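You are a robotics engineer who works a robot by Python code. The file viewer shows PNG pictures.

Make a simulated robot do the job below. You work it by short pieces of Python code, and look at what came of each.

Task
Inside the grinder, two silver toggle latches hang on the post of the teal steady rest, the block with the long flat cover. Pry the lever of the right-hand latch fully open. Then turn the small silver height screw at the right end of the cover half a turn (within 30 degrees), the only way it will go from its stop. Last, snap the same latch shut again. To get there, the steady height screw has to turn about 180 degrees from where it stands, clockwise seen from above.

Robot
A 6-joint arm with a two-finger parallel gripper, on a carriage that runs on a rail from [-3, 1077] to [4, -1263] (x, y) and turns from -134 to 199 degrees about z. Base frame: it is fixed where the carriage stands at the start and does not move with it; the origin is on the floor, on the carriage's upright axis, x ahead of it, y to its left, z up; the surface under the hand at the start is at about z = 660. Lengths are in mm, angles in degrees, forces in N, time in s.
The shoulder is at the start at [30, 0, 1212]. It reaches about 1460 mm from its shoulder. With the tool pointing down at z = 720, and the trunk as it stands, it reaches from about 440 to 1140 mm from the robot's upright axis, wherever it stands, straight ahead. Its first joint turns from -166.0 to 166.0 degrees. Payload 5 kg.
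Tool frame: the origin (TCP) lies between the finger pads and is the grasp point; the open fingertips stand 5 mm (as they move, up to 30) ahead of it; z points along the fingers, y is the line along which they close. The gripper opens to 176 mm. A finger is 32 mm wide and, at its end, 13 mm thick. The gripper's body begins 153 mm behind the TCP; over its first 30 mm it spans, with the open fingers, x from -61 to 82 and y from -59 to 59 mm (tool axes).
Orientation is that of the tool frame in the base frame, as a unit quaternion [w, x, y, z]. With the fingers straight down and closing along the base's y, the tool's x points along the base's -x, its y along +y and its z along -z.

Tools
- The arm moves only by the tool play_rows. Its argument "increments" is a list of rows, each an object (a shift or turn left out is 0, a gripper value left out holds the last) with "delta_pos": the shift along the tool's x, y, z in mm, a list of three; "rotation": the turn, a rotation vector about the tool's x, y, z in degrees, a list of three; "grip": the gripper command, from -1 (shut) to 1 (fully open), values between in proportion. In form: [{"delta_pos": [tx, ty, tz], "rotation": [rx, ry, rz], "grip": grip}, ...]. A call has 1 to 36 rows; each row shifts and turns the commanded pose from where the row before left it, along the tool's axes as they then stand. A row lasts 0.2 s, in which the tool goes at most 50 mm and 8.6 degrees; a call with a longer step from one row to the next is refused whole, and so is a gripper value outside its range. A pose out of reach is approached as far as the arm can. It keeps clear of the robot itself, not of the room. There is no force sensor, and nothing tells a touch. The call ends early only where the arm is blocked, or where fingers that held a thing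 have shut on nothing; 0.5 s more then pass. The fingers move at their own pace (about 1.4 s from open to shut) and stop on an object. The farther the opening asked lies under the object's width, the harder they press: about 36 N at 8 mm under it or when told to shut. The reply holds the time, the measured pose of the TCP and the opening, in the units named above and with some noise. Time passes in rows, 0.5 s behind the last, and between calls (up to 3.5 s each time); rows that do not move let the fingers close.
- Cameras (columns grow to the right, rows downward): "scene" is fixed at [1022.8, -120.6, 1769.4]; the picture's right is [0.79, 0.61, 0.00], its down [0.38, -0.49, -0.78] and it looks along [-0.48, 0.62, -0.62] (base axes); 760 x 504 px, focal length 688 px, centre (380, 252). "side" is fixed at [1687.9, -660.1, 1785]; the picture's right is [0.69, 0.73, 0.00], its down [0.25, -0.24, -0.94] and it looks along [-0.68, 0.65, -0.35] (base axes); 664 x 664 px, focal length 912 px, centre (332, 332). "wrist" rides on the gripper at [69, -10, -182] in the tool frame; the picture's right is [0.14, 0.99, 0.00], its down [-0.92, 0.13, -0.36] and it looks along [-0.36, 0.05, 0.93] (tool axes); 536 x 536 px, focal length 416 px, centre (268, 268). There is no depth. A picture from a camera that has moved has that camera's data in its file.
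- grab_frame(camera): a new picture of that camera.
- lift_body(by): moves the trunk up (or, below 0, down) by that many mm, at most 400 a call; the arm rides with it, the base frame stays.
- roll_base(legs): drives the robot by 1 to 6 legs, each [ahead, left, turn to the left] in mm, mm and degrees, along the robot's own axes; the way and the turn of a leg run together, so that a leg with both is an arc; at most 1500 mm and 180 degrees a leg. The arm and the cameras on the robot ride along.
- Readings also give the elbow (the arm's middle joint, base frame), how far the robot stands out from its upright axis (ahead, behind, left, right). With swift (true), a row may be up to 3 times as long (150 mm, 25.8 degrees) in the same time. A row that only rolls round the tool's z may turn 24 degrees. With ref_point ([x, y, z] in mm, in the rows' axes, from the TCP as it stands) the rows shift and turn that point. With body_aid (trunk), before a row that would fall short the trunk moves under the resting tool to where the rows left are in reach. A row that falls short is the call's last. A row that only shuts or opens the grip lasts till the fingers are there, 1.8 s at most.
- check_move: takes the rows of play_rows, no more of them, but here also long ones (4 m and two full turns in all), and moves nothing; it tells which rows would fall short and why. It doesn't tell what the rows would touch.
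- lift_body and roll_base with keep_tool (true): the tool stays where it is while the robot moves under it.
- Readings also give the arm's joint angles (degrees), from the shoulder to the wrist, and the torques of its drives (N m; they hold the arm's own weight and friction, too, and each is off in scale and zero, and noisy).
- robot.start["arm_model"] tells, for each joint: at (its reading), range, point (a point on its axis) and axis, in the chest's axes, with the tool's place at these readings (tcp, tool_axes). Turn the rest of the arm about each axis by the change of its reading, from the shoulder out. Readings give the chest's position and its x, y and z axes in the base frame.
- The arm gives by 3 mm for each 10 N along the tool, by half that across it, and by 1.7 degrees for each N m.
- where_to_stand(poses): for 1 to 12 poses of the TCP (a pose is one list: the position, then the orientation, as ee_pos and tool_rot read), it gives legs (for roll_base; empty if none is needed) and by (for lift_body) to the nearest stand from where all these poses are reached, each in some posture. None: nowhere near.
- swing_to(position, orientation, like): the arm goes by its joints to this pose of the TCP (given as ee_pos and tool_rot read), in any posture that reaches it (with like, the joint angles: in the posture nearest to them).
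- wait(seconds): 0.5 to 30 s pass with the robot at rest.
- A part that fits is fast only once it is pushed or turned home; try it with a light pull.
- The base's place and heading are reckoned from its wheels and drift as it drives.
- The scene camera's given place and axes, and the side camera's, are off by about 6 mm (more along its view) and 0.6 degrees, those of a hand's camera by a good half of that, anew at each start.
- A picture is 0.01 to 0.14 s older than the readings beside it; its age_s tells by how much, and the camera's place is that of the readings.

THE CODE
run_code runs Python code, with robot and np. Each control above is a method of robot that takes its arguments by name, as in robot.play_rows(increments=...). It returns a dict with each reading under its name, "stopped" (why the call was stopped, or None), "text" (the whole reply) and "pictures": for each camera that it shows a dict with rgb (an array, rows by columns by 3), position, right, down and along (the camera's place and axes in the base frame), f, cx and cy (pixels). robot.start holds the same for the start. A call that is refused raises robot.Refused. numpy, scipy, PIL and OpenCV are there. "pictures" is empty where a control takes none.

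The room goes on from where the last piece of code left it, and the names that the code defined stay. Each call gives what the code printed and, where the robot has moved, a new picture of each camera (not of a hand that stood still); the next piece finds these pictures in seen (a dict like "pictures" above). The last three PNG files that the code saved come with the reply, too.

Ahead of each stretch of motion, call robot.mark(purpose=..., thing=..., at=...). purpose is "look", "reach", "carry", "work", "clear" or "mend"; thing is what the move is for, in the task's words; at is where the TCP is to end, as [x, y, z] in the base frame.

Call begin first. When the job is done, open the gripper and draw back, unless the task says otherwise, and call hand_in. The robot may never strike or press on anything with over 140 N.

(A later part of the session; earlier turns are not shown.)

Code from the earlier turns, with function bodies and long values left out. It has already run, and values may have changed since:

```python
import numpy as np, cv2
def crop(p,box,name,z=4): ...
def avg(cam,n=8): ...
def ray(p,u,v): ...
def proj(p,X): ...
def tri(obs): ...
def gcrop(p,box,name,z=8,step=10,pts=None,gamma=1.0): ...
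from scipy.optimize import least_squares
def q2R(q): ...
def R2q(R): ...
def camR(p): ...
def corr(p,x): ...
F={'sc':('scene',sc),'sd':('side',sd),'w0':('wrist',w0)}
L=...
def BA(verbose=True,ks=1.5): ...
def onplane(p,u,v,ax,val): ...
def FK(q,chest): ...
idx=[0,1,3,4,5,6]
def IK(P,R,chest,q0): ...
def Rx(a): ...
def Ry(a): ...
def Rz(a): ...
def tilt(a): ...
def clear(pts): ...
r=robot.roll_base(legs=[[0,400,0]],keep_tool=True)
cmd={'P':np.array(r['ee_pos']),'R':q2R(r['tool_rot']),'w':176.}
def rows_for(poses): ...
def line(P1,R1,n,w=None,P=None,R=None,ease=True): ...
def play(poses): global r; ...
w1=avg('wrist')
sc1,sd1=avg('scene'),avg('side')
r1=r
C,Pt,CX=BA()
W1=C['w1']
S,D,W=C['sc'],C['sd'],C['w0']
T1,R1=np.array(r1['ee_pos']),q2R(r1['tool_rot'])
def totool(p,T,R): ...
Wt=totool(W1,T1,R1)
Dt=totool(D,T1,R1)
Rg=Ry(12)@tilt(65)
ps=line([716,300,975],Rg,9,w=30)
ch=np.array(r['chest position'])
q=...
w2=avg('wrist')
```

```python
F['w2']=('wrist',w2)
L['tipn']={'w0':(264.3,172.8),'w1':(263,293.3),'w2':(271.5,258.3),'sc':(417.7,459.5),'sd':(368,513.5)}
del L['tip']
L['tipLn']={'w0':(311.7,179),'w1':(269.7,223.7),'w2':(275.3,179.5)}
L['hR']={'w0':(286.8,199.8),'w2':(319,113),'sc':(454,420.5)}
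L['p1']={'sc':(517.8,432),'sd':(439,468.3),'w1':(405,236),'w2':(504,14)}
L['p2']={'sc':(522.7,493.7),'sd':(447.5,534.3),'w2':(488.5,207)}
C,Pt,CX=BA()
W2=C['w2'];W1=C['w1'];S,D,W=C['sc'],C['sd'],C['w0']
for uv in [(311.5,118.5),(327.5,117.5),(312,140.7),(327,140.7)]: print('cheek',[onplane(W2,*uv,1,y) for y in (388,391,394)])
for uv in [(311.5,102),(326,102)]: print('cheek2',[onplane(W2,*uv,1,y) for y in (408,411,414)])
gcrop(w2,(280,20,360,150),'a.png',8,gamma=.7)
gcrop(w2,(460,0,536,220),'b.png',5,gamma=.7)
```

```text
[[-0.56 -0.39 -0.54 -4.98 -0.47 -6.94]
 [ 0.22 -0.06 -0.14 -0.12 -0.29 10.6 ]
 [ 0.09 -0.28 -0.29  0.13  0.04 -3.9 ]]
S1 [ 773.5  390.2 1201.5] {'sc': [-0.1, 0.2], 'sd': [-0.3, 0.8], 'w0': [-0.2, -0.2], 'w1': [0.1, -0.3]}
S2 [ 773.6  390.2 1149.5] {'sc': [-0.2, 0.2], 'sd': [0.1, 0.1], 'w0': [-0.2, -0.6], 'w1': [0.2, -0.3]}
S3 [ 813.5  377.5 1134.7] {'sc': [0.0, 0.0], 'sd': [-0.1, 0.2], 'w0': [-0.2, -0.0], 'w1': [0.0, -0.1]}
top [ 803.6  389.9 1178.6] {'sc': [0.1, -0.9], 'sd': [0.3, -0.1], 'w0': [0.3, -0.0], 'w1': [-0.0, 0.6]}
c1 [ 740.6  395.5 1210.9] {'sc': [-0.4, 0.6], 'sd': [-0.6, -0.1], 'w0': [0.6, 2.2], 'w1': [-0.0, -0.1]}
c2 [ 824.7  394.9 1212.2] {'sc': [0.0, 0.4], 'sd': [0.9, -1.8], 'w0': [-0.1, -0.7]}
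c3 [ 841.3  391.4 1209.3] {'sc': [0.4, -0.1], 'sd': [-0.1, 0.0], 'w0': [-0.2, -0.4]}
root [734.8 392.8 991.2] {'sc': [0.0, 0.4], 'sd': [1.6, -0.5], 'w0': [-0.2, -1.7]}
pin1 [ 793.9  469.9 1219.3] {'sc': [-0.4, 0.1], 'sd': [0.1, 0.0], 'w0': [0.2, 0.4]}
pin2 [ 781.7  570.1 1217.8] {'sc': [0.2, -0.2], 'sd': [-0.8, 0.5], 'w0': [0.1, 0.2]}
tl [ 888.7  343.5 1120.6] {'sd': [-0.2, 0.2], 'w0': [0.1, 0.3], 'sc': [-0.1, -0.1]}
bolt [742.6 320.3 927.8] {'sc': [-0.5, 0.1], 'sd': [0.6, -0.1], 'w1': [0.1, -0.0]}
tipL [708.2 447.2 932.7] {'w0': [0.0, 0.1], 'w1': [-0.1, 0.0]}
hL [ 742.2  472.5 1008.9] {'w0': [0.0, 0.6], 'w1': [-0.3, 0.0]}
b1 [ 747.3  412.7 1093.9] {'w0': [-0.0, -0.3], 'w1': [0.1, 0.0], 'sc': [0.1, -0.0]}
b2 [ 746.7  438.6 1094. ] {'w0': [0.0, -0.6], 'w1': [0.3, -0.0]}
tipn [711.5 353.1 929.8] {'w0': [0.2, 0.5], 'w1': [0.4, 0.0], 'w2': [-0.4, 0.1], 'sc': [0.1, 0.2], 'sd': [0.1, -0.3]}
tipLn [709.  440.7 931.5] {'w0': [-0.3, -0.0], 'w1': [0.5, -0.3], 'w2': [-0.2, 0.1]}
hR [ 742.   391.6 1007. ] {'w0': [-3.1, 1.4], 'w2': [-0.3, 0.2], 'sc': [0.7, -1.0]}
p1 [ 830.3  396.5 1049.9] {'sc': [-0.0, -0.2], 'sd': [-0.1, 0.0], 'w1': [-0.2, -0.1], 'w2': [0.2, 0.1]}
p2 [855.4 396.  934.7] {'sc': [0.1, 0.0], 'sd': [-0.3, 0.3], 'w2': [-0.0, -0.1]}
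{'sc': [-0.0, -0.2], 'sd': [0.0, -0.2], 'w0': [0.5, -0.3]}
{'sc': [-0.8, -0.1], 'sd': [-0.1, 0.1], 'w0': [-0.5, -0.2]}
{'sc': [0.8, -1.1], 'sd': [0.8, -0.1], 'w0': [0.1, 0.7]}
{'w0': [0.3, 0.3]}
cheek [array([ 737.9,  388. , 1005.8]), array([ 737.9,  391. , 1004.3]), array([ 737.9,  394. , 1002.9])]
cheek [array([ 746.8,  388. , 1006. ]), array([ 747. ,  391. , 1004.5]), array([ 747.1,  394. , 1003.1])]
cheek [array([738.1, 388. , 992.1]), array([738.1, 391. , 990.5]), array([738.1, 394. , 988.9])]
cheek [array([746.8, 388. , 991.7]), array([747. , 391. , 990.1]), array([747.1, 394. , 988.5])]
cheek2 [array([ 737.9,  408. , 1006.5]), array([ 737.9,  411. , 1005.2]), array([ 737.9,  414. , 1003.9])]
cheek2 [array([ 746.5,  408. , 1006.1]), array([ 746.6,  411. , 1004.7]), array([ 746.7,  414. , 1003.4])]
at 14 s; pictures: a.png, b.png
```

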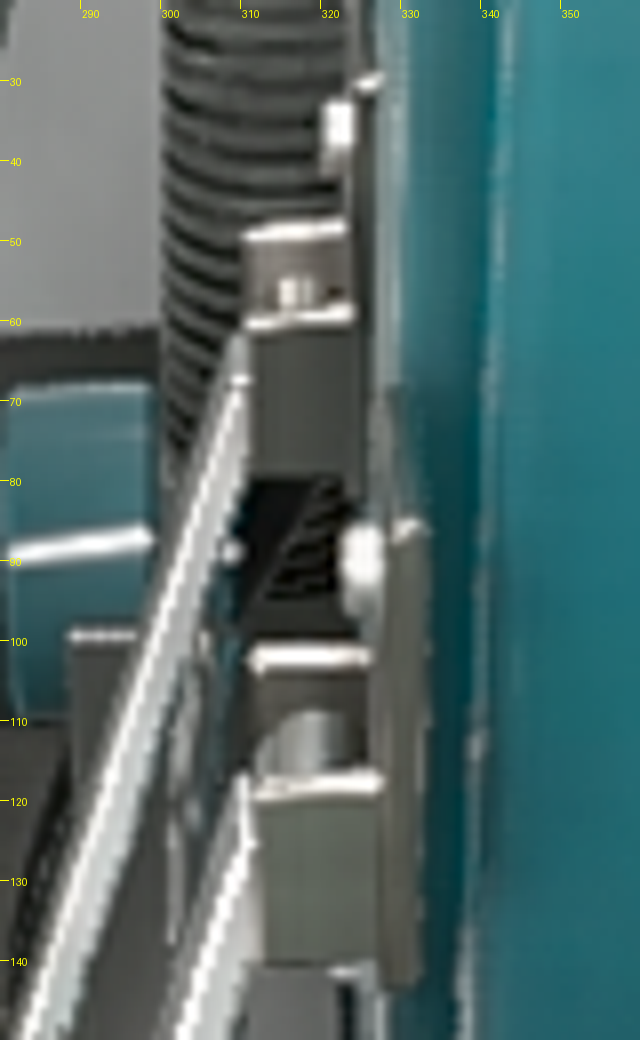

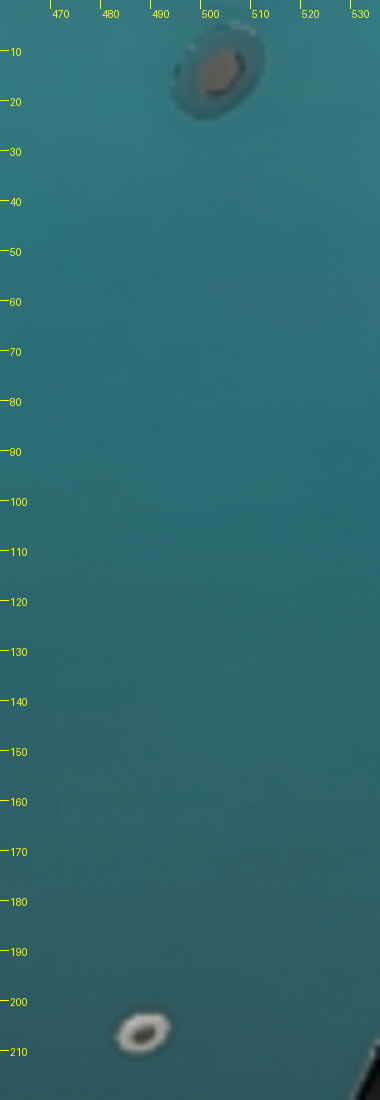

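```python
del L['hR'],L['root']
C,Pt,CX=BA(False); W2=C['w2'];W1=C['w1'];S,D,W=C['sc'],C['sd'],C['w0']
print(Pt['tipn'],Pt['top'])
sil=[(W2,[(125,60),(125,110),(129,170),(136,235),(208,60),(210,120),(214,180),(217,225)]),
(W1,[(184,60),(179,120),(176,180),(177,220),(241,60),(237,120),(233,180)]),
(S,[(369,470),(373,425),(387,378),(408,335),(436,295),(410,460),(417,415),(432,375),(453,338)]),
(D,[(334,550),(336,515),(345,480),(361,447),(382,419),(373,497),(381,475),(395,452)]),
(W,[(300,115),(350,121),(400,130),(300,148),(350,160),(400,169)])]
from scipy.interpolate import CubicSpline
def hose(x):
    zz=[790,870,940]; pts=[[x[0],x[2],790],[x[0],x[3],870],[x[1],x[4],945],[x[1],445,x[5]],[x[7],520,x[6]],[x[7],600,x[9]]]
    return CubicSpline(np.arange(6),pts)(np.linspace(0,5,400))
def hres(x):
    h=hose(x);out=[]
    for p,uvs in sil:
        for uv in uvs:
            o,d=ray(p,*uv); out.append(np.linalg.norm(np.cross(h-o,d),axis=1).min()-x[8])
    return np.r_[out,(x[9]-1063)/20]
so=least_squares(hres,[640,640,378,380,398,1010,1055,640,29,1063]); HO=hose(so.x);HR=so.x[8]; print(so.x.round(1),so.fun.round(1))
H=np.array([742,400,999.]); TZ=29.5
def lev(ang,rho=68,y=367): return np.array([H[0]-rho*np.sin(np.radians(ang)),y,H[2]-rho*np.cos(np.radians(ang))])
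def fpts(w):
    o=[]
    for sg in(-1,1):
        for x in np.linspace(-16,16,5):
            for yy,z in[(0,TZ),(13,TZ),(13,15),(18,0),(28,-12)]: o.append([x,sg*(w/2+yy),z])
    return np.array(o)
def lpose(ang,roll=None,rho=68,y=367,a=65):
    R=Ry(ang if roll is None else roll)@tilt(a); return lev(ang,rho,y)-TZ*R[:,2],R
q=r['joint angles']
for ang in range(23,150,12):
    P,R=lpose(ang); fp=P+fpts(14)@R.T
    q,e=IK(P,R,ch,q); pts=FK(q,ch)[2]
    print(ang,P.round(),'hose',(np.linalg.norm(fp[:,None]-HO[None],axis=2).min()-HR).round(1),q.round(),clear(pts),pts[5].round())
```

```text
[711.42280166 353.33641475 929.57477974] [ 803.66554396  390.05377247 1178.32848945]
[ 632.9  630.6  398.8  388.7  425.7  974.2 1021.8  627.5   29.7 1057. ] [ 1.2 -0.7 -1.5  0.7  0.7  2.6  3.5  2.4  1.5  1.9  2.   0.4 -3.3 -0.8
  0.4  0.8  0.   0.7  2.2 -3.1  0.3  0.6 -0.9 -0.1 -0.2 -1.4  1.6 -1.5
 -1.3 -1.6 -0.8 -1.1 -0.1  0.4 -3.8 -3.1  0.1  1.1 -0.3]
23 [720. 340. 948.] hose 48.6 [26. 61.  0. 94. 49. 83. 45.] [143. 117. 120.] [ 775.   39. 1077.]
35 [710. 340. 954.] hose 43.6 [25. 62.  0. 92. 46. 87. 57.] [144. 122. 128.] [ 791.   39. 1069.]
47 [701. 340. 961.] hose 43.6 [25. 64.  0. 89. 44. 92. 69.] [146. 127. 137.] [ 804.   39. 1057.]
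59 [694. 340. 970.] hose 44.5 [25. 65.  0. 87. 43. 98. 80.] [146. 131. 144.] [ 815.   39. 1043.]
71 [689. 340. 981.] hose 43.2 [ 24.  67.   0.  86.  42. 103.  91.] [145. 134. 151.] [ 823.   39. 1027.]
83 [687. 340. 992.] hose 46.3 [ 24.  69.   0.  84.  43. 107. 102.] [144. 136. 156.] [ 827.   39. 1009.]
95 [ 687.  340. 1004.] hose 51.3 [ 24.  70.   0.  84.  45. 112. 113.] [142. 137. 160.] [827.  39. 992.]
107 [ 689.  340. 1015.] hose 56.7 [ 24.  71.   0.  83.  47. 116. 124.] [141. 136. 161.] [823.  39. 974.]
119 [ 693.  340. 1026.] hose 62.9 [ 25.  72.   0.  84.  50. 119. 135.] [138. 135. 161.] [816.  39. 958.]
131 [ 700.  340. 1035.] hose 70.4 [ 25.  73.   0.  84.  53. 121. 147.] [135. 132. 159.] [806.  39. 943.]
143 [ 709.  340. 1043.] hose 79.3 [ 25.  73.   0.  86.  57. 122. 159.] [131. 128. 154.] [793.  39. 931.]
at 14 s; pictures: none, as the robot has not moved
```

```python
print('bail top near',tri([(S,445.3,433.8),(D,390.3,492),(W1,292.5,261),(W2,308.3,178)]))
print('bail bot near',tri([(S,444.3,456.5),(W1,285,270.5)]))
print('bolt',Pt['bolt'])
print('post cnr',tri([(S,413,488.5),(D,361,527.5),(W1,275.3,329.7)]),tri([(S,430.3,500.3),(D,373,535),(W1,300.3,332)]),tri([(S,435.3,494.3),(D,378.5,532.5),(W1,301.5,322)]))
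print('bar',tri([(S,428,489),(W1,291.7,320.5)]),tri([(S,421.5,484.5),(W1,282,319.5)]))
for uv in [(311,150),(323,150),(310.5,220),(325,220)]: print(onplane(W2,*uv,2,925))
def boxd(p,lo,hi): return np.linalg.norm(np.maximum(0,np.maximum(np.array(lo)-p,p-np.array(hi))),axis=1).min()
def fpts(w):
    o=[]
    for sg in(-1,1):
        for x in np.linspace(-16,16,9):
            for yy in (0,6,13):
                for z in np.linspace(-10,TZ,8): o.append([x,sg*(w/2+yy),z])
            for zc in(-16,-66):
                for t in np.linspace(0,6.28,16): o.append([x*1.1,sg*(w/2+17+11.5*np.cos(t)),zc+11.5*np.sin(t)])
    return np.array(o)
OB={'post':([728,312,800],[757,329,929]),'bar':([736,328,880],[749,480,926]),'bail':([729,384,930],[735,415,980]),'cheek':([737,390,988],[750,413,1020])}
for rho,y,a,roll in [(58,370,55,10),(56,370,58,10),(58,370,58,12),(60,370,55,8)]:
    P,R=lpose(23.8,roll,rho,y,a); fp=P+fpts(16)@R.T
    print(rho,y,a,roll,{k:round(boxd(fp,*v),1) for k,v in OB.items()})
```

```text
bail top near (array([735.1, 384. , 970.9]), [[0.5, 2.7], [0.3, -0.6], [-1.5, -0.6], [-1.0, -2.3]])
bail bot near (array([734.4, 387.5, 919.1]), [[0.1, -0.1], [-0.1, 0.1]])
bolt [742.43259481 320.47352396 927.21537877]
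post cnr (array([731.2, 314.4, 925.7]), [[-0.2, -0.3], [-0.5, 0.2], [0.8, -0.5]]) (array([759.8, 315.4, 924. ]), [[-0.1, -0.1], [-0.1, 0.1], [0.3, -0.2]]) (array([760.3, 327.4, 923.7]), [[0.2, -0.1], [-0.5, 0.1], [0.4, -0.4]])
bar (array([748.1, 326.8, 925.1]), [[0.0, -0.0], [-0.0, 0.0]]) (array([736.9, 326.7, 925. ]), [[-0.1, 0.0], [0.1, -0.1]])
[737.5 495.8 925. ]
[748. 495. 925.]
[736.8 397.6 925. ]
[747.1 397.3 925. ]
58 370 55 10 {'post': np.float64(17.5), 'bar': np.float64(3.4), 'bail': np.float64(4.8), 'cheek': np.float64(32.2)}
56 370 58 10 {'post': np.float64(17.3), 'bar': np.float64(4.8), 'bail': np.float64(5.5), 'cheek': np.float64(30.9)}
58 370 58 12 {'post': np.float64(14.5), 'bar': np.float64(2.3), 'bail': np.float64(5.5), 'cheek': np.float64(32.8)}
60 370 55 8 {'post': np.float64(16.7), 'bar': np.float64(2.2), 'bail': np.float64(4.8), 'cheek': np.float64(33.3)}
at 14 s; pictures: none, as the robot has not moved
```

```python
Pa,Ra=lpose(23.8,10,50,348,58); Pb,Rb=lpose(23.8,10,56,370,58)
ps=line(Pa,Ra,3,w=16)+line(Pb,Rb,4,P=Pa,R=Ra)
def vet(ps,w,obs=OB):
    q=r['joint angles'];mc=1e9;mo={k:1e9 for k in obs}
    for P,R,_ in ps:
        q,e=IK(P,R,np.array(r['chest position']),q); mc=min(mc,clear(FK(q,np.array(r['chest position']))[2]).min())
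        fp=P+fpts(w)@R.T
        for k in obs: mo[k]=round(min(mo[k],float(boxd(fp,*obs[k]))),1)
    t=robot.check_move(increments=rows_for(ps))['text']
    print('door',mc,mo,t,q.round()); return mc,mo,t
mc,mo,t=vet(ps,16); assert mc>=74 and min(mo.values())>3 and 'every row' in t
robot.mark(purpose='reach',thing='lever of the right-hand latch',at=Pb.tolist())
play(ps); w3=avg('wrist'); r3=r; sc3=avg('scene')
gcrop(w3,(200,100,380,300),'a.png',5,gamma=.7)
gcrop(sc3,(370,380,500,504),'b.png',7,gamma=.7)
```

```text
door 86.0 {'post': 10.7, 'bar': 4.8, 'bail': 5.5, 'cheek': 30.9} every row is in reach [ 25.  55.   0. 100.  50.  73.  34.]
stopped None pos [723.8 345.1 963. ] err [ 1.7  0.1 -0.2] roterr [ 0.   -0.05 -0.05] w 16.9
  q [25.0, 55.3, 0.0, 99.7, 49.7, 73.4, 33.9] tau [-1.65, -86.65, 1.26, -15.94, 1.51, 2.1, 0.35]
at 16 s; pictures: scene, wrist, side, a.png, b.png
```

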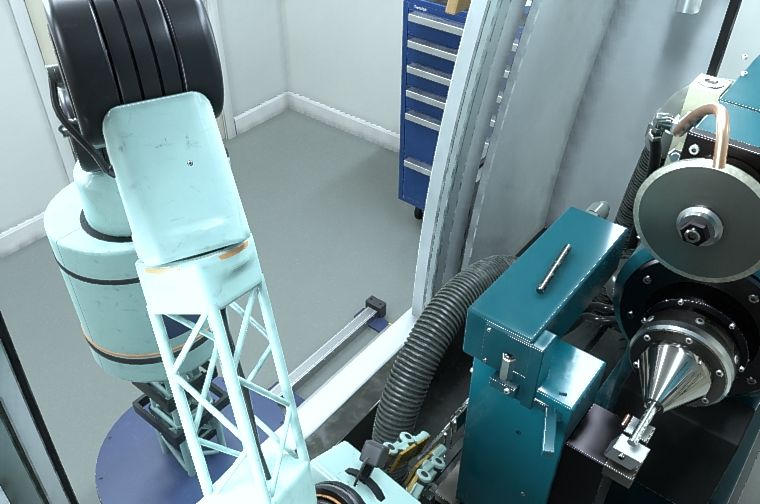

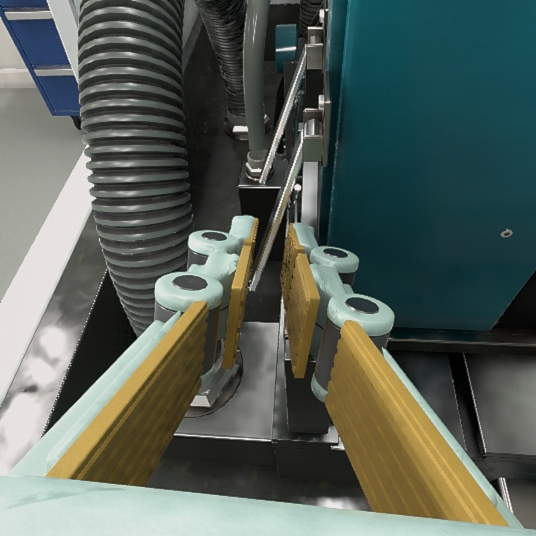

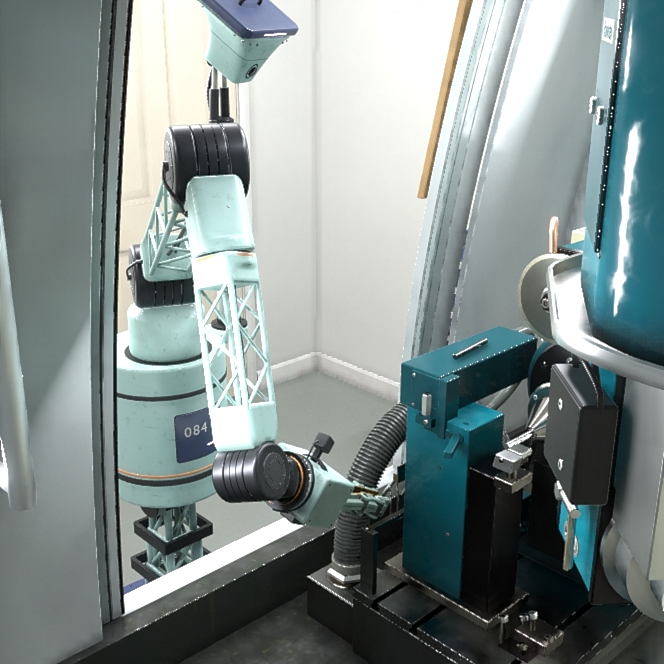

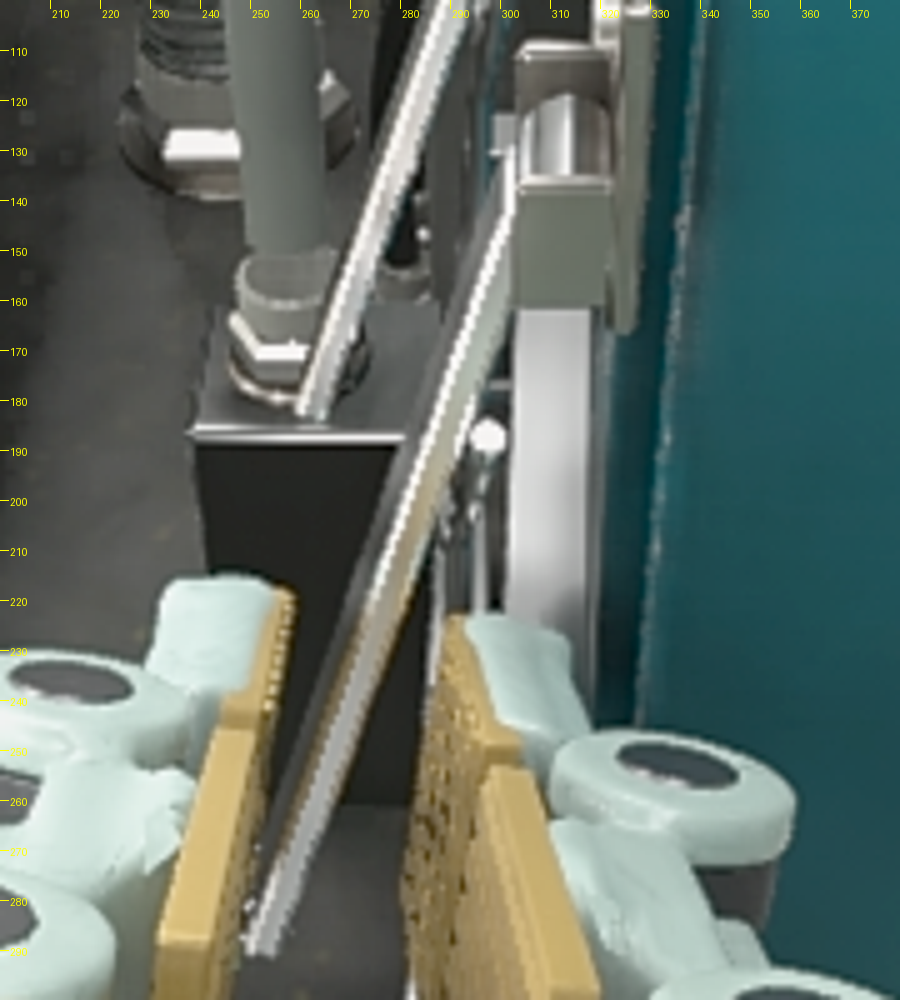

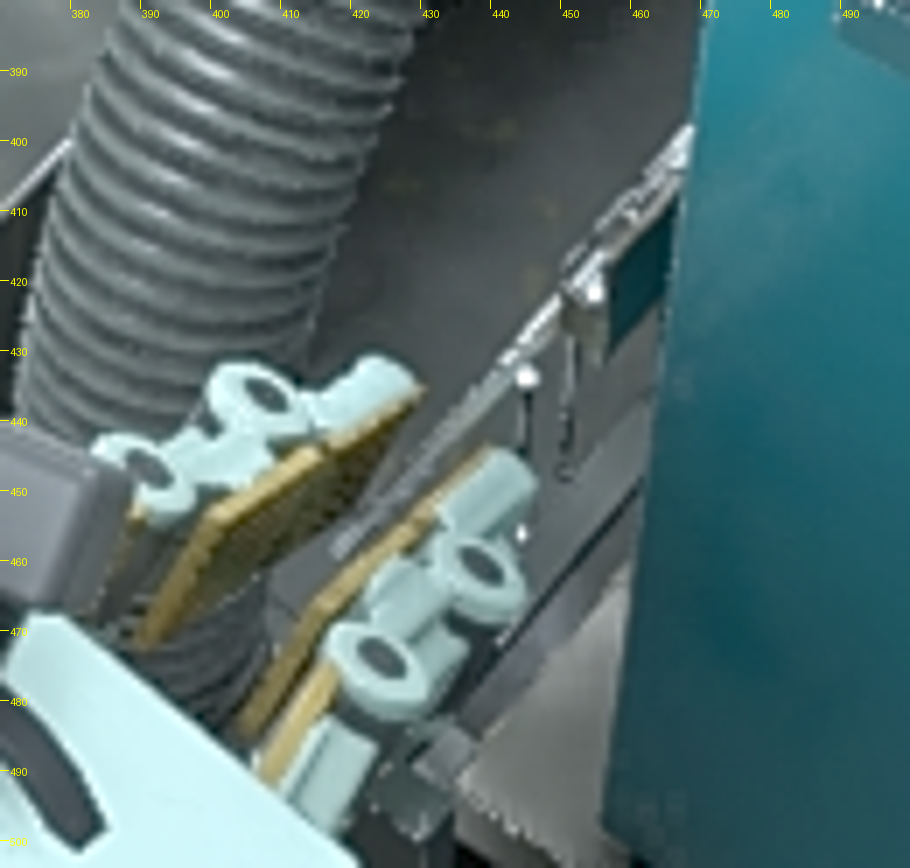

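```python
cmd['P']=cmd['P']+[1.6,0,-0.3]
def cage(ang):
    t=np.clip((ang-23.8)/25,0,1)
    return lpose(ang,min(ang-13.8,92),56+6*t,370+2*t,58+7*np.clip((ang-23.8)/60,0,1))
def arc(a0,a1,step=4):
    n=int(np.ceil(abs(a1-a0)/step)); return [(*cage(a),None) for a in np.linspace(a0,a1,n+1)[1:]]
def wc(p): return corr(p,CX['wrist'])
def levang(p,u,v):
    X=onplane(p,u,v,1,353.3); d=X-H; return np.degrees(np.arctan2(-d[0],-d[2])).round(1),np.hypot(d[0],d[2]).round(1)
print(levang(wc(w3),252,290.5))
ps=arc(23.8,58)
mc,mo,t=vet(ps,16); assert mc>=74 and min(mo.values())>3 and 'every row' in t
robot.mark(purpose='work',thing='lever of the right-hand latch',at=ps[-1][0].tolist())
play(ps); w4=avg('wrist'); sc4=avg('scene')
gcrop(w4,(200,100,380,300),'a.png',5,gamma=.7)
gcrop(sc4,(370,380,500,504),'b.png',7,gamma=.7)
```

```text
(np.float64(23.9), np.float64(76.2))
door 127.0 {'post': 12.4, 'bar': 5.4, 'bail': 4.7, 'cheek': 31.4} every row is in reach [24. 61.  0. 90. 42. 91. 67.]
stopped None pos [698.1 346.4 976.4] err [-1.   0.4  0.3] roterr [-0.17  0.15  0.35] w 16.9
  q [24.1, 61.4, 0.0, 90.5, 42.1, 90.7, 67.5] tau [-2.83, -92.18, 0.61, -15.67, 1.58, 2.52, 0.24]
at 18 s; pictures: scene, wrist, side, a.png, b.png
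```

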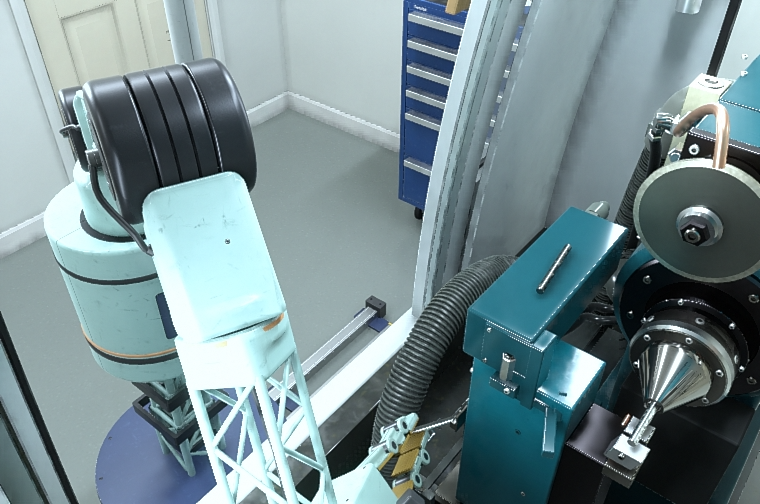

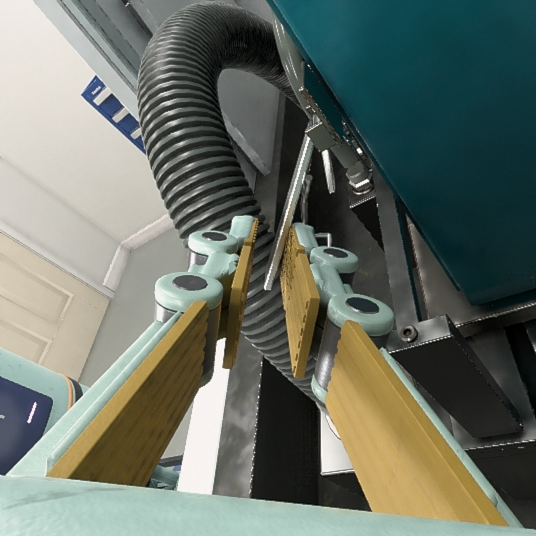

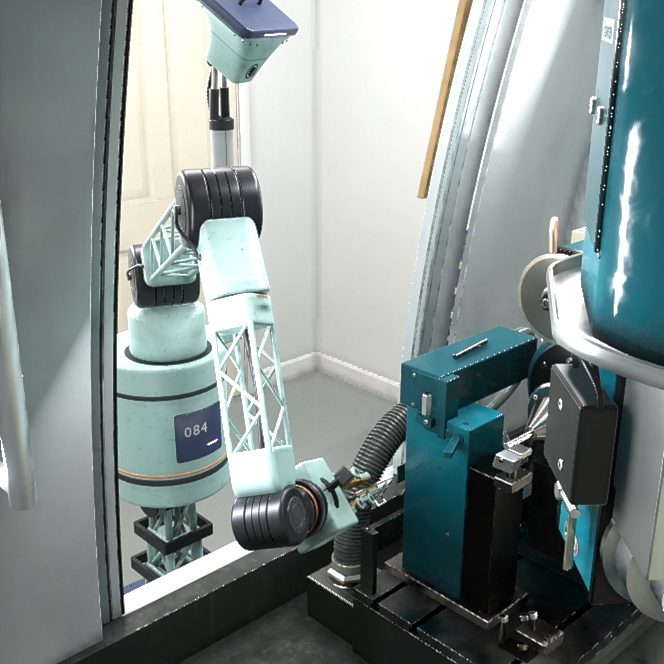

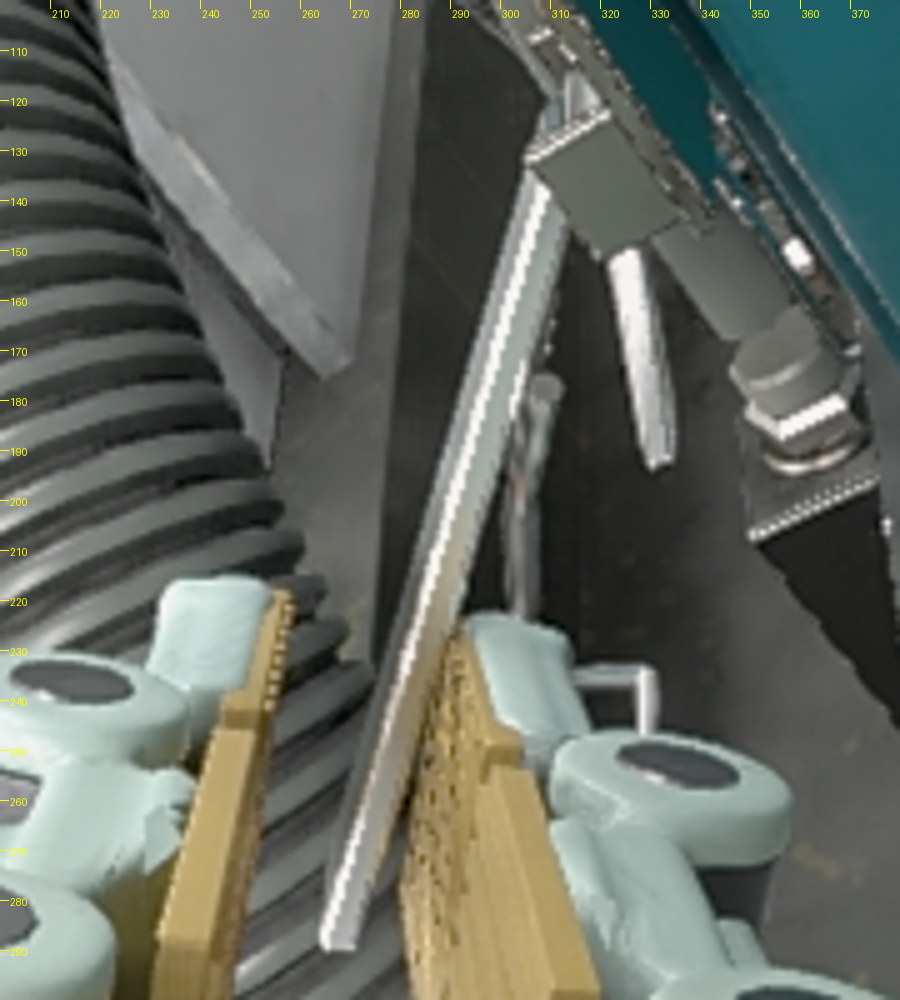

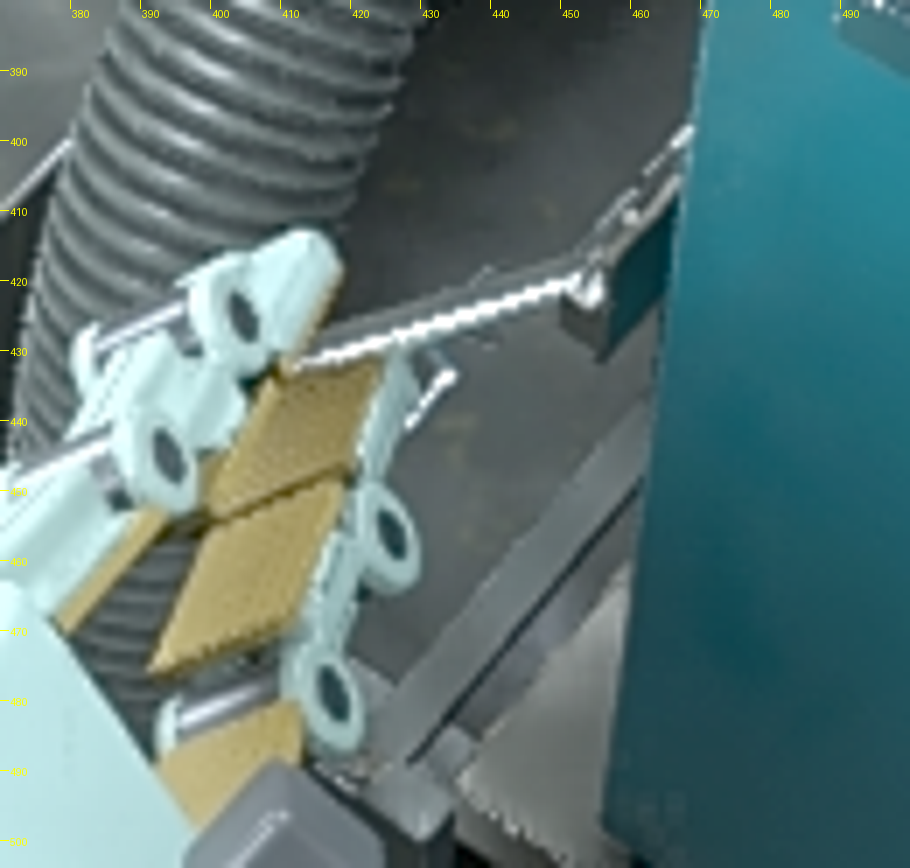

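```python
print(levang(wc(w4),267.5,289.5))
def jac(r,tip=(0,0,25)):
    q=r['joint angles'];ch=np.array(r['chest position']);p0,R0_,_=FK(q,ch);p0=p0+R0_@tip;J=[]
    for i in idx:
        q1=np.array(q,float);q1[i]+=.01;p,R,_=FK(q1,ch);J.append((p+R@tip-p0)/np.radians(.01)/1000)
    return np.array(J)
def dforce(ra,rb):
    w=1/np.array([2,3,1.5,.3,.3,.15]);dt=(np.array(rb['joint torques'])-ra['joint torques'])[idx]
    return np.linalg.lstsq(jac(rb)*w[:,None],dt*w,rcond=None)[0]
ang=58; rprev=r
robot.mark(purpose='work',thing='lever of the right-hand latch',at=cage(100)[0].tolist())
while ang<100:
    play(arc(ang,ang+6,3)); ang+=6
    f=dforce(rprev,r); tang=Ry(ang)@[-1,0,0]; print(ang,'dF',f.round(1),'tang',round(f@tang,1))
    if abs(f@tang)>4 or r['stopped']: break
    rprev=r
w5=avg('wrist'); sc5=avg('scene')
gcrop(w5,(200,100,380,300),'a.png',5,gamma=.7)
gcrop(sc5,(370,340,500,470),'b.png',7,gamma=.7)
```

```text
(np.float64(54.1), np.float64(76.4))
stopped None pos [696.9 346.2 981.1] err [0.2 0.4 0.6] roterr [-0.17  0.15  0.28] w 16.9
  q [24.0, 62.6, 0.0, 89.1, 41.9, 93.8, 72.9] tau [-2.24, -91.55, 1.35, -16.83, 1.61, 2.72, 0.03]
64 dF [ 0.5 -1.4  1. ] tang 0.6
stopped None pos [694.7 344.9 984.9] err [-0.  -0.7 -0.2] roterr [-0.13 -0.1   0.11] w 16.9
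  q [24.1, 63.5, 0.0, 88.1, 41.9, 96.6, 78.2] tau [-3.44, -91.36, 1.85, -16.24, 1.58, 2.63, -0.04]
70 dF [-0.7  1.6 -0.7] tang -0.4
stopped None pos [693.1 345.1 990.2] err [-0.1 -0.4  0.2] roterr [-0.06 -0.17  0.1 ] w 16.9
  q [24.1, 64.4, 0.0, 87.2, 42.2, 99.3, 83.5] tau [-2.13, -90.53, 0.88, -15.04, 1.87, 2.91, 0.05]
76 dF [0.2 0.4 0.9] tang 0.8
stopped None pos [692.7 345.9 995.4] err [0.4 0.6 0.4] roterr [-0.05 -0.09  0.07] w 16.9
  q [24.1, 65.3, 0.0, 86.5, 42.6, 101.8, 88.9] tau [-2.51, -92.96, 0.37, -15.83, 1.51, 2.99, 0.06]
82 dF [-0.4 -1.2  0.1] tang 0.2
stopped None pos [ 692.8  345.2 1001.3] err [ 0.8 -0.1  1.1] roterr [-0.13 -0.37  0.39] w 16.9
  q [24.0, 66.1, 0.0, 85.4, 42.8, 104.3, 94.4] tau [-2.27, -90.25, 1.33, -16.57, 1.75, 3.03, 0.12]
88 dF [ 0.8 -0.2  0.2] tang 0.2
stopped None pos [ 694.6  345.  1001.8] err [ 2.2 -0.3 -3.6] roterr [-0.66 -0.22  0.61] w 18.1
  q [23.9, 67.1, 0.0, 84.5, 43.0, 106.6, 100.2] tau [-0.26, -105.72, 1.71, -16.85, 2.76, 5.49, -0.65]
94 dF [ 2.4 -3.7  8.3] tang 8.5
at 23 s; pictures: scene, wrist, side, a.png, b.png
```

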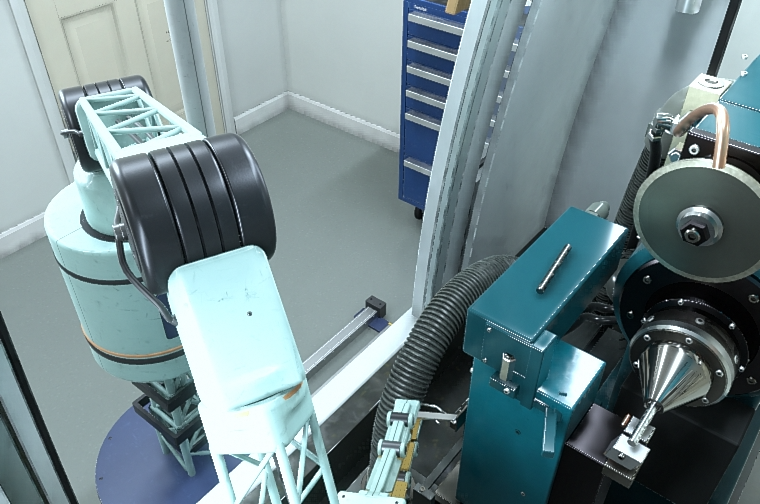

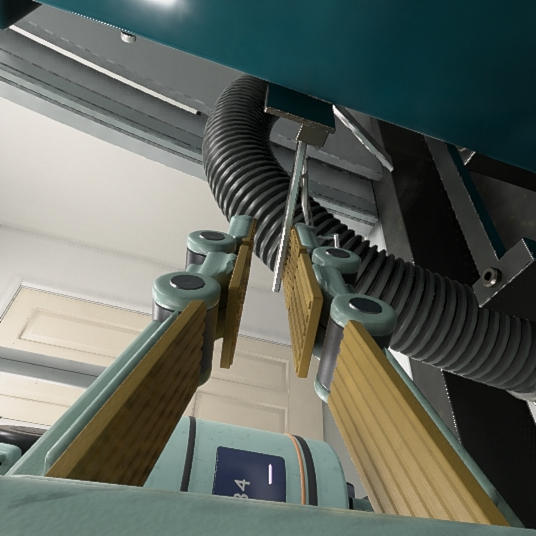

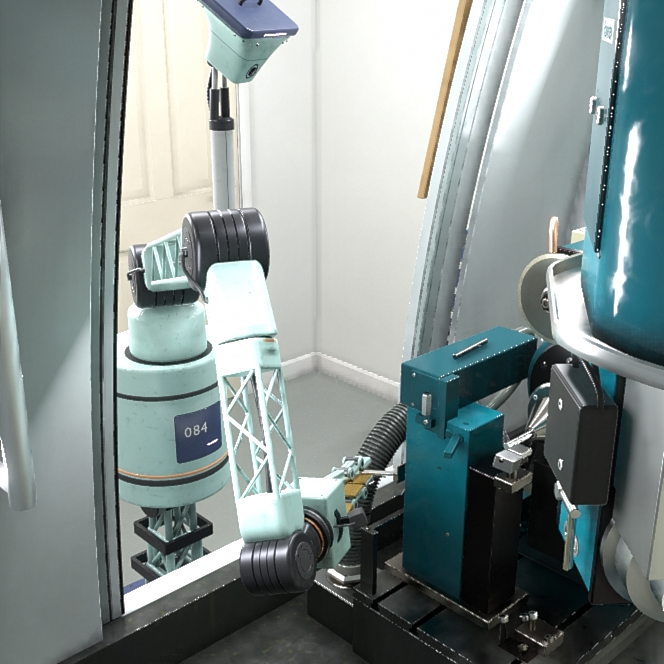

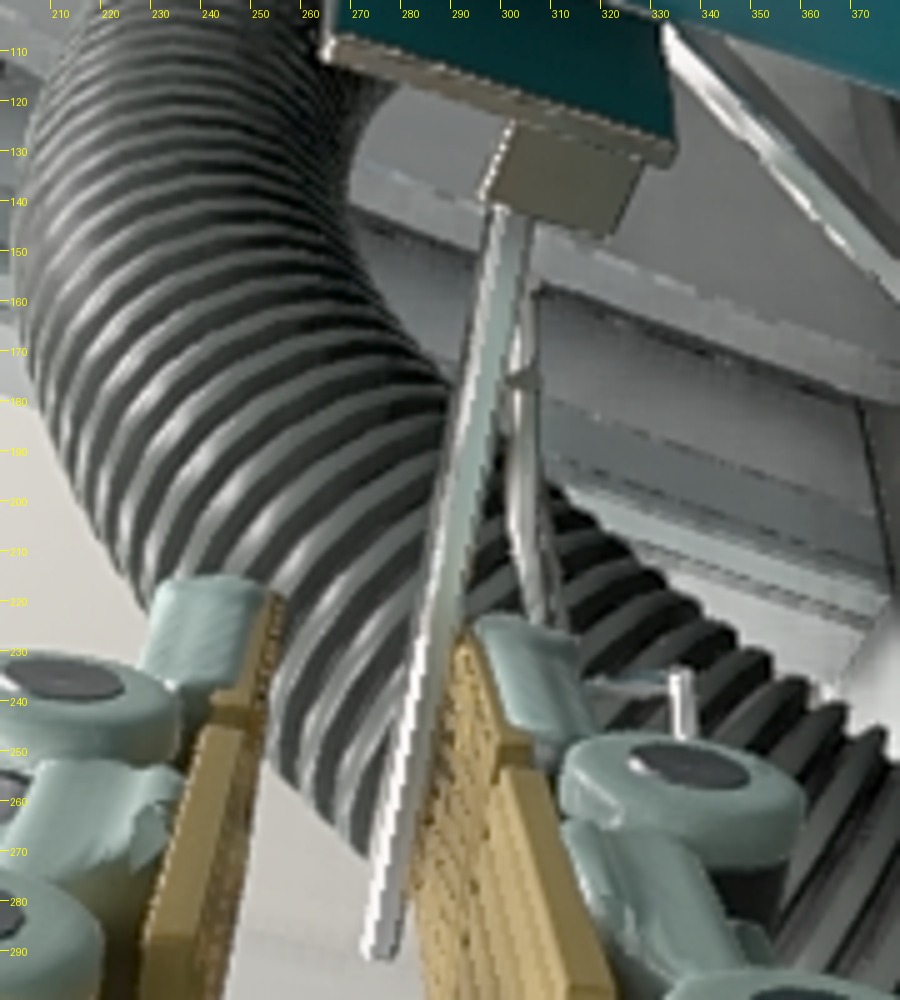

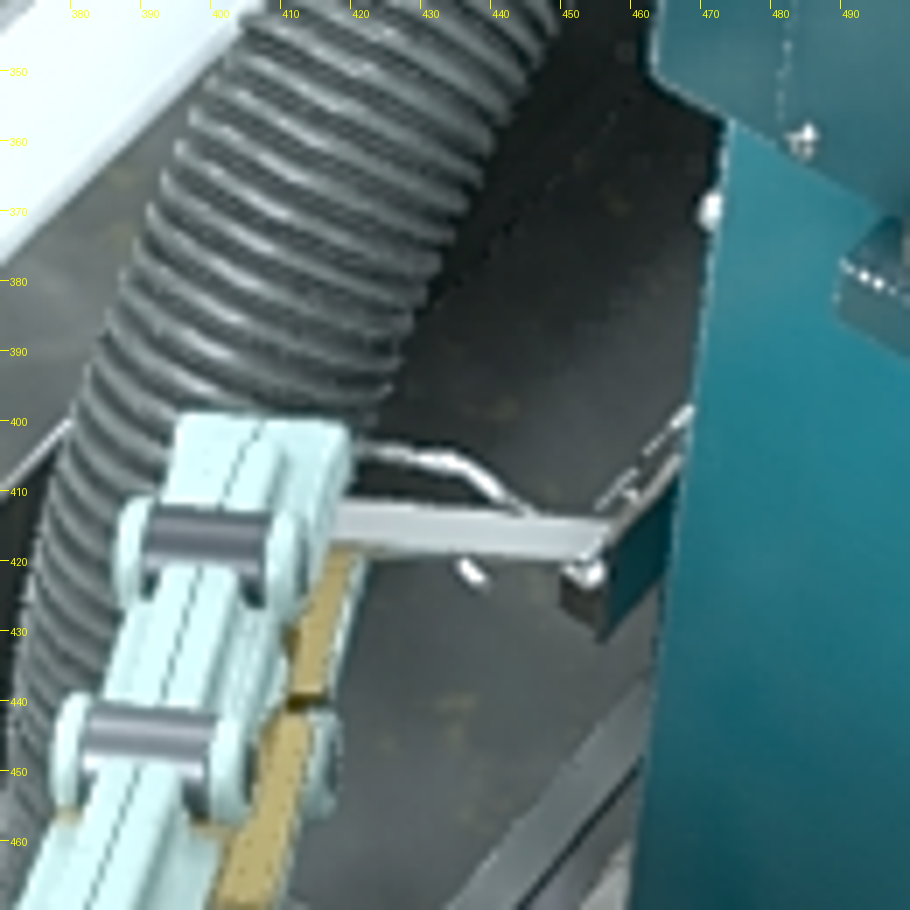

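```python
print('lever',levang(wc(w5),275.7,291.5))
F['w3']=('wrist',w3);F['w4']=('wrist',w4);F['w5']=('wrist',w5)
L['tipn']['w3']=(252,290.5);L['tipLn']['w3']=(262,183.5);L['tipLn']['w4']=(332,193.3);L['p2']['w3']=(506.3,233.7)
L['ck1']={'w2':(311.3,118.7),'w3':(303.5,137.3),'w4':(305,132),'w5':(295.7,140)}
L['ck2']={'w2':(312,140.7),'w3':(302.5,161.5),'w4':(319.3,152),'w5':(322,147)}
C,Pt,CX=BA();W2=C['w2'];W1=C['w1'];S,D,W=C['sc'],C['sd'],C['w0']
print('lever',levang(C['w5'],275.7,291.5),levang(C['w3'],252,290.5))
zt=Pt['top'][2]
for uv in [(429.5,164.5),(436.5,176.5),(449.5,178),(455,167.5)]: print('hex top',onplane(W1,*uv,2,zt-1))
print('bracket',tri([(S,490.5,378),(D,415.5,415),(W1,398,204)]),tri([(S,513.5,390.5),(D,431,421),(W1,444.5,209.5)]))
print('plate',tri([(S,486.5,323.5),(D,412,370.5),(W1,407.5,126.5)]))
```

```text
lever (np.float64(85.0), np.float64(75.0))
[[-0.56 -0.42 -0.51 -4.61 -0.43 -7.67]
 [ 0.21 -0.1  -0.1   0.66 -0.44  9.16]
 [ 0.08 -0.26 -0.25  0.23 -0.03 -3.93]]
S1 [ 773.6  390.2 1201.3] {'sc': [-0.1, 0.1], 'sd': [-0.3, 0.7], 'w0': [-0.3, -0.1], 'w1': [0.1, -0.4]}
S2 [ 773.7  390.2 1149.2] {'sc': [-0.1, 0.2], 'sd': [0.1, 0.1], 'w0': [-0.3, -0.6], 'w1': [0.2, -0.3]}
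S3 [ 813.6  377.4 1134.4] {'sc': [0.0, -0.0], 'sd': [-0.0, 0.1], 'w0': [-0.3, -0.0], 'w1': [-0.0, -0.1]}
top [ 803.8  389.9 1178.3] {'sc': [0.1, -0.9], 'sd': [0.3, -0.1], 'w0': [0.2, 0.0], 'w1': [-0.0, 0.5]}
c1 [ 740.7  395.6 1210.7] {'sc': [-0.3, 0.6], 'sd': [-0.6, -0.2], 'w0': [0.5, 2.2], 'w1': [-0.1, -0.1]}
c2 [ 824.8  395.  1211.8] {'sc': [0.0, 0.4], 'sd': [0.9, -1.7], 'w0': [-0.1, -0.7]}
c3 [ 841.4  391.5 1208.9] {'sc': [0.4, -0.1], 'sd': [-0.1, 0.0], 'w0': [-0.2, -0.4]}
pin1 [ 794.  470. 1219.] {'sc': [-0.4, 0.1], 'sd': [0.1, -0.0], 'w0': [0.2, 0.3]}
pin2 [ 781.8  570.3 1217.5] {'sc': [0.2, -0.2], 'sd': [-0.7, 0.4], 'w0': [0.1, 0.1]}
tl [ 888.8  343.5 1120.2] {'sd': [-0.2, 0.2], 'w0': [0.1, 0.3], 'sc': [-0.1, -0.1]}
bolt [742.5 320.2 927.3] {'sc': [-0.5, 0.1], 'sd': [0.7, -0.1], 'w1': [0.0, 0.0]}
tipL [708.3 447.6 931.5] {'w0': [0.0, 0.1], 'w1': [-0.1, 0.0]}
hL [ 742.4  472.9 1007.9] {'w0': [0.0, 0.6], 'w1': [-0.3, 0.0]}
b1 [ 747.4  412.8 1093.5] {'w0': [-0.1, -0.3], 'w1': [0.1, 0.0], 'sc': [0.2, -0.0]}
b2 [ 746.9  438.9 1093.3] {'w0': [0.0, -0.6], 'w1': [0.3, -0.0]}
tipn [711.5 353.  929.7] {'w0': [0.1, 0.5], 'w1': [0.4, -0.1], 'w2': [-0.8, 0.1], 'sc': [0.2, 0.1], 'sd': [0.2, -0.5], 'w3': [0.1, 0.1]}
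tipLn [709.2 440.8 930.6] {'w0': [-0.4, -0.0], 'w1': [0.6, -0.2], 'w2': [-0.4, 0.8], 'w3': [-0.1, 0.0], 'w4': [-0.0, -0.7]}
p1 [ 830.5  396.2 1049.8] {'sc': [0.0, -0.2], 'sd': [-0.1, -0.1], 'w1': [-0.0, 0.0], 'w2': [0.1, 0.1]}
p2 [855.6 395.5 934.7] {'sc': [0.1, 0.1], 'sd': [-0.3, 0.1], 'w2': [0.0, 0.0], 'w3': [-0.0, -0.1]}
ck1 [ 738.3  385.5 1006.5] {'w2': [0.4, 0.2], 'w3': [-0.3, 0.4], 'w4': [-0.7, -0.4], 'w5': [0.2, -0.2]}
ck2 [738.2 385.7 993.4] {'w2': [-0.3, -0.3], 'w3': [0.4, -0.5], 'w4': [0.5, 0.2], 'w5': [0.1, 0.9]}
{'sc': [-0.2, -0.0], 'sd': [-0.1, -0.2], 'w0': [0.3, -0.3]}
{'sc': [-1.0, 0.0], 'sd': [-0.2, 0.1], 'w0': [-0.6, -0.2]}
{'sc': [0.7, -1.0], 'sd': [0.7, 0.0], 'w0': [0.0, 1.0]}
{'w0': [0.1, 0.5]}
lever (np.float64(84.7), np.float64(75.2)) (np.float64(23.7), np.float64(76.0))
hex top [ 794.6  389.7 1177.3]
hex top [ 799.1  381.9 1177.3]
hex top [ 807.4  382.2 1177.3]
hex top [ 811.1  390.3 1177.3]
bracket (array([ 789.7,  379.9, 1138.1]), [[0.0, -0.2], [0.1, -0.0], [-0.2, 0.4]]) (array([ 822.3,  379.9, 1139.3]), [[1.1, 0.1], [-0.2, -0.4], [-1.3, 0.8]])
plate (array([ 768.3,  391.9, 1207. ]), [[-0.3, -0.1], [0.1, 0.1], [0.4, -0.2]])
at 23 s; pictures: none, as the robot has not moved
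```

```python
Pa,Ra=lpose(85.5,80,62,370,65); Pb,Rb=lpose(85.5,82,60,325,65)
ps=line(Pa,Ra,2,w=24)+line(Pb,Rb,3,P=Pa,R=Ra)
mc,mo,t=vet(ps,24); assert mc>=74 and min(mo.values())>3 and 'every row' in t
robot.mark(purpose='clear',thing='lever of the right-hand latch',at=Pb.tolist())
play(ps); w6=avg('wrist'); sc6=avg('scene')
gcrop(wc(w6),(200,60,380,260),'a.png',5,gamma=.7,pts=[lev(a,75.5,353.2) for a in (75,80,85,90)])
```

```text
door 110.0 {'post': 31.5, 'bar': 37.1, 'bail': 30.1, 'cheek': 41.2} every row is in reach [ 27.  69.   0.  81.  41. 110. 102.]
stopped None pos [695.6 298.7 996.9] err [1.1 0.4 0.9] roterr [-0.06 -0.32 -0.11] w 23.9
  q [26.7, 69.2, 0.0, 80.3, 41.6, 110.1, 102.1] tau [-0.88, -94.02, 1.81, -16.5, 1.48, 2.77, 0.08]
at 24 s; pictures: scene, wrist, side, a.png
```

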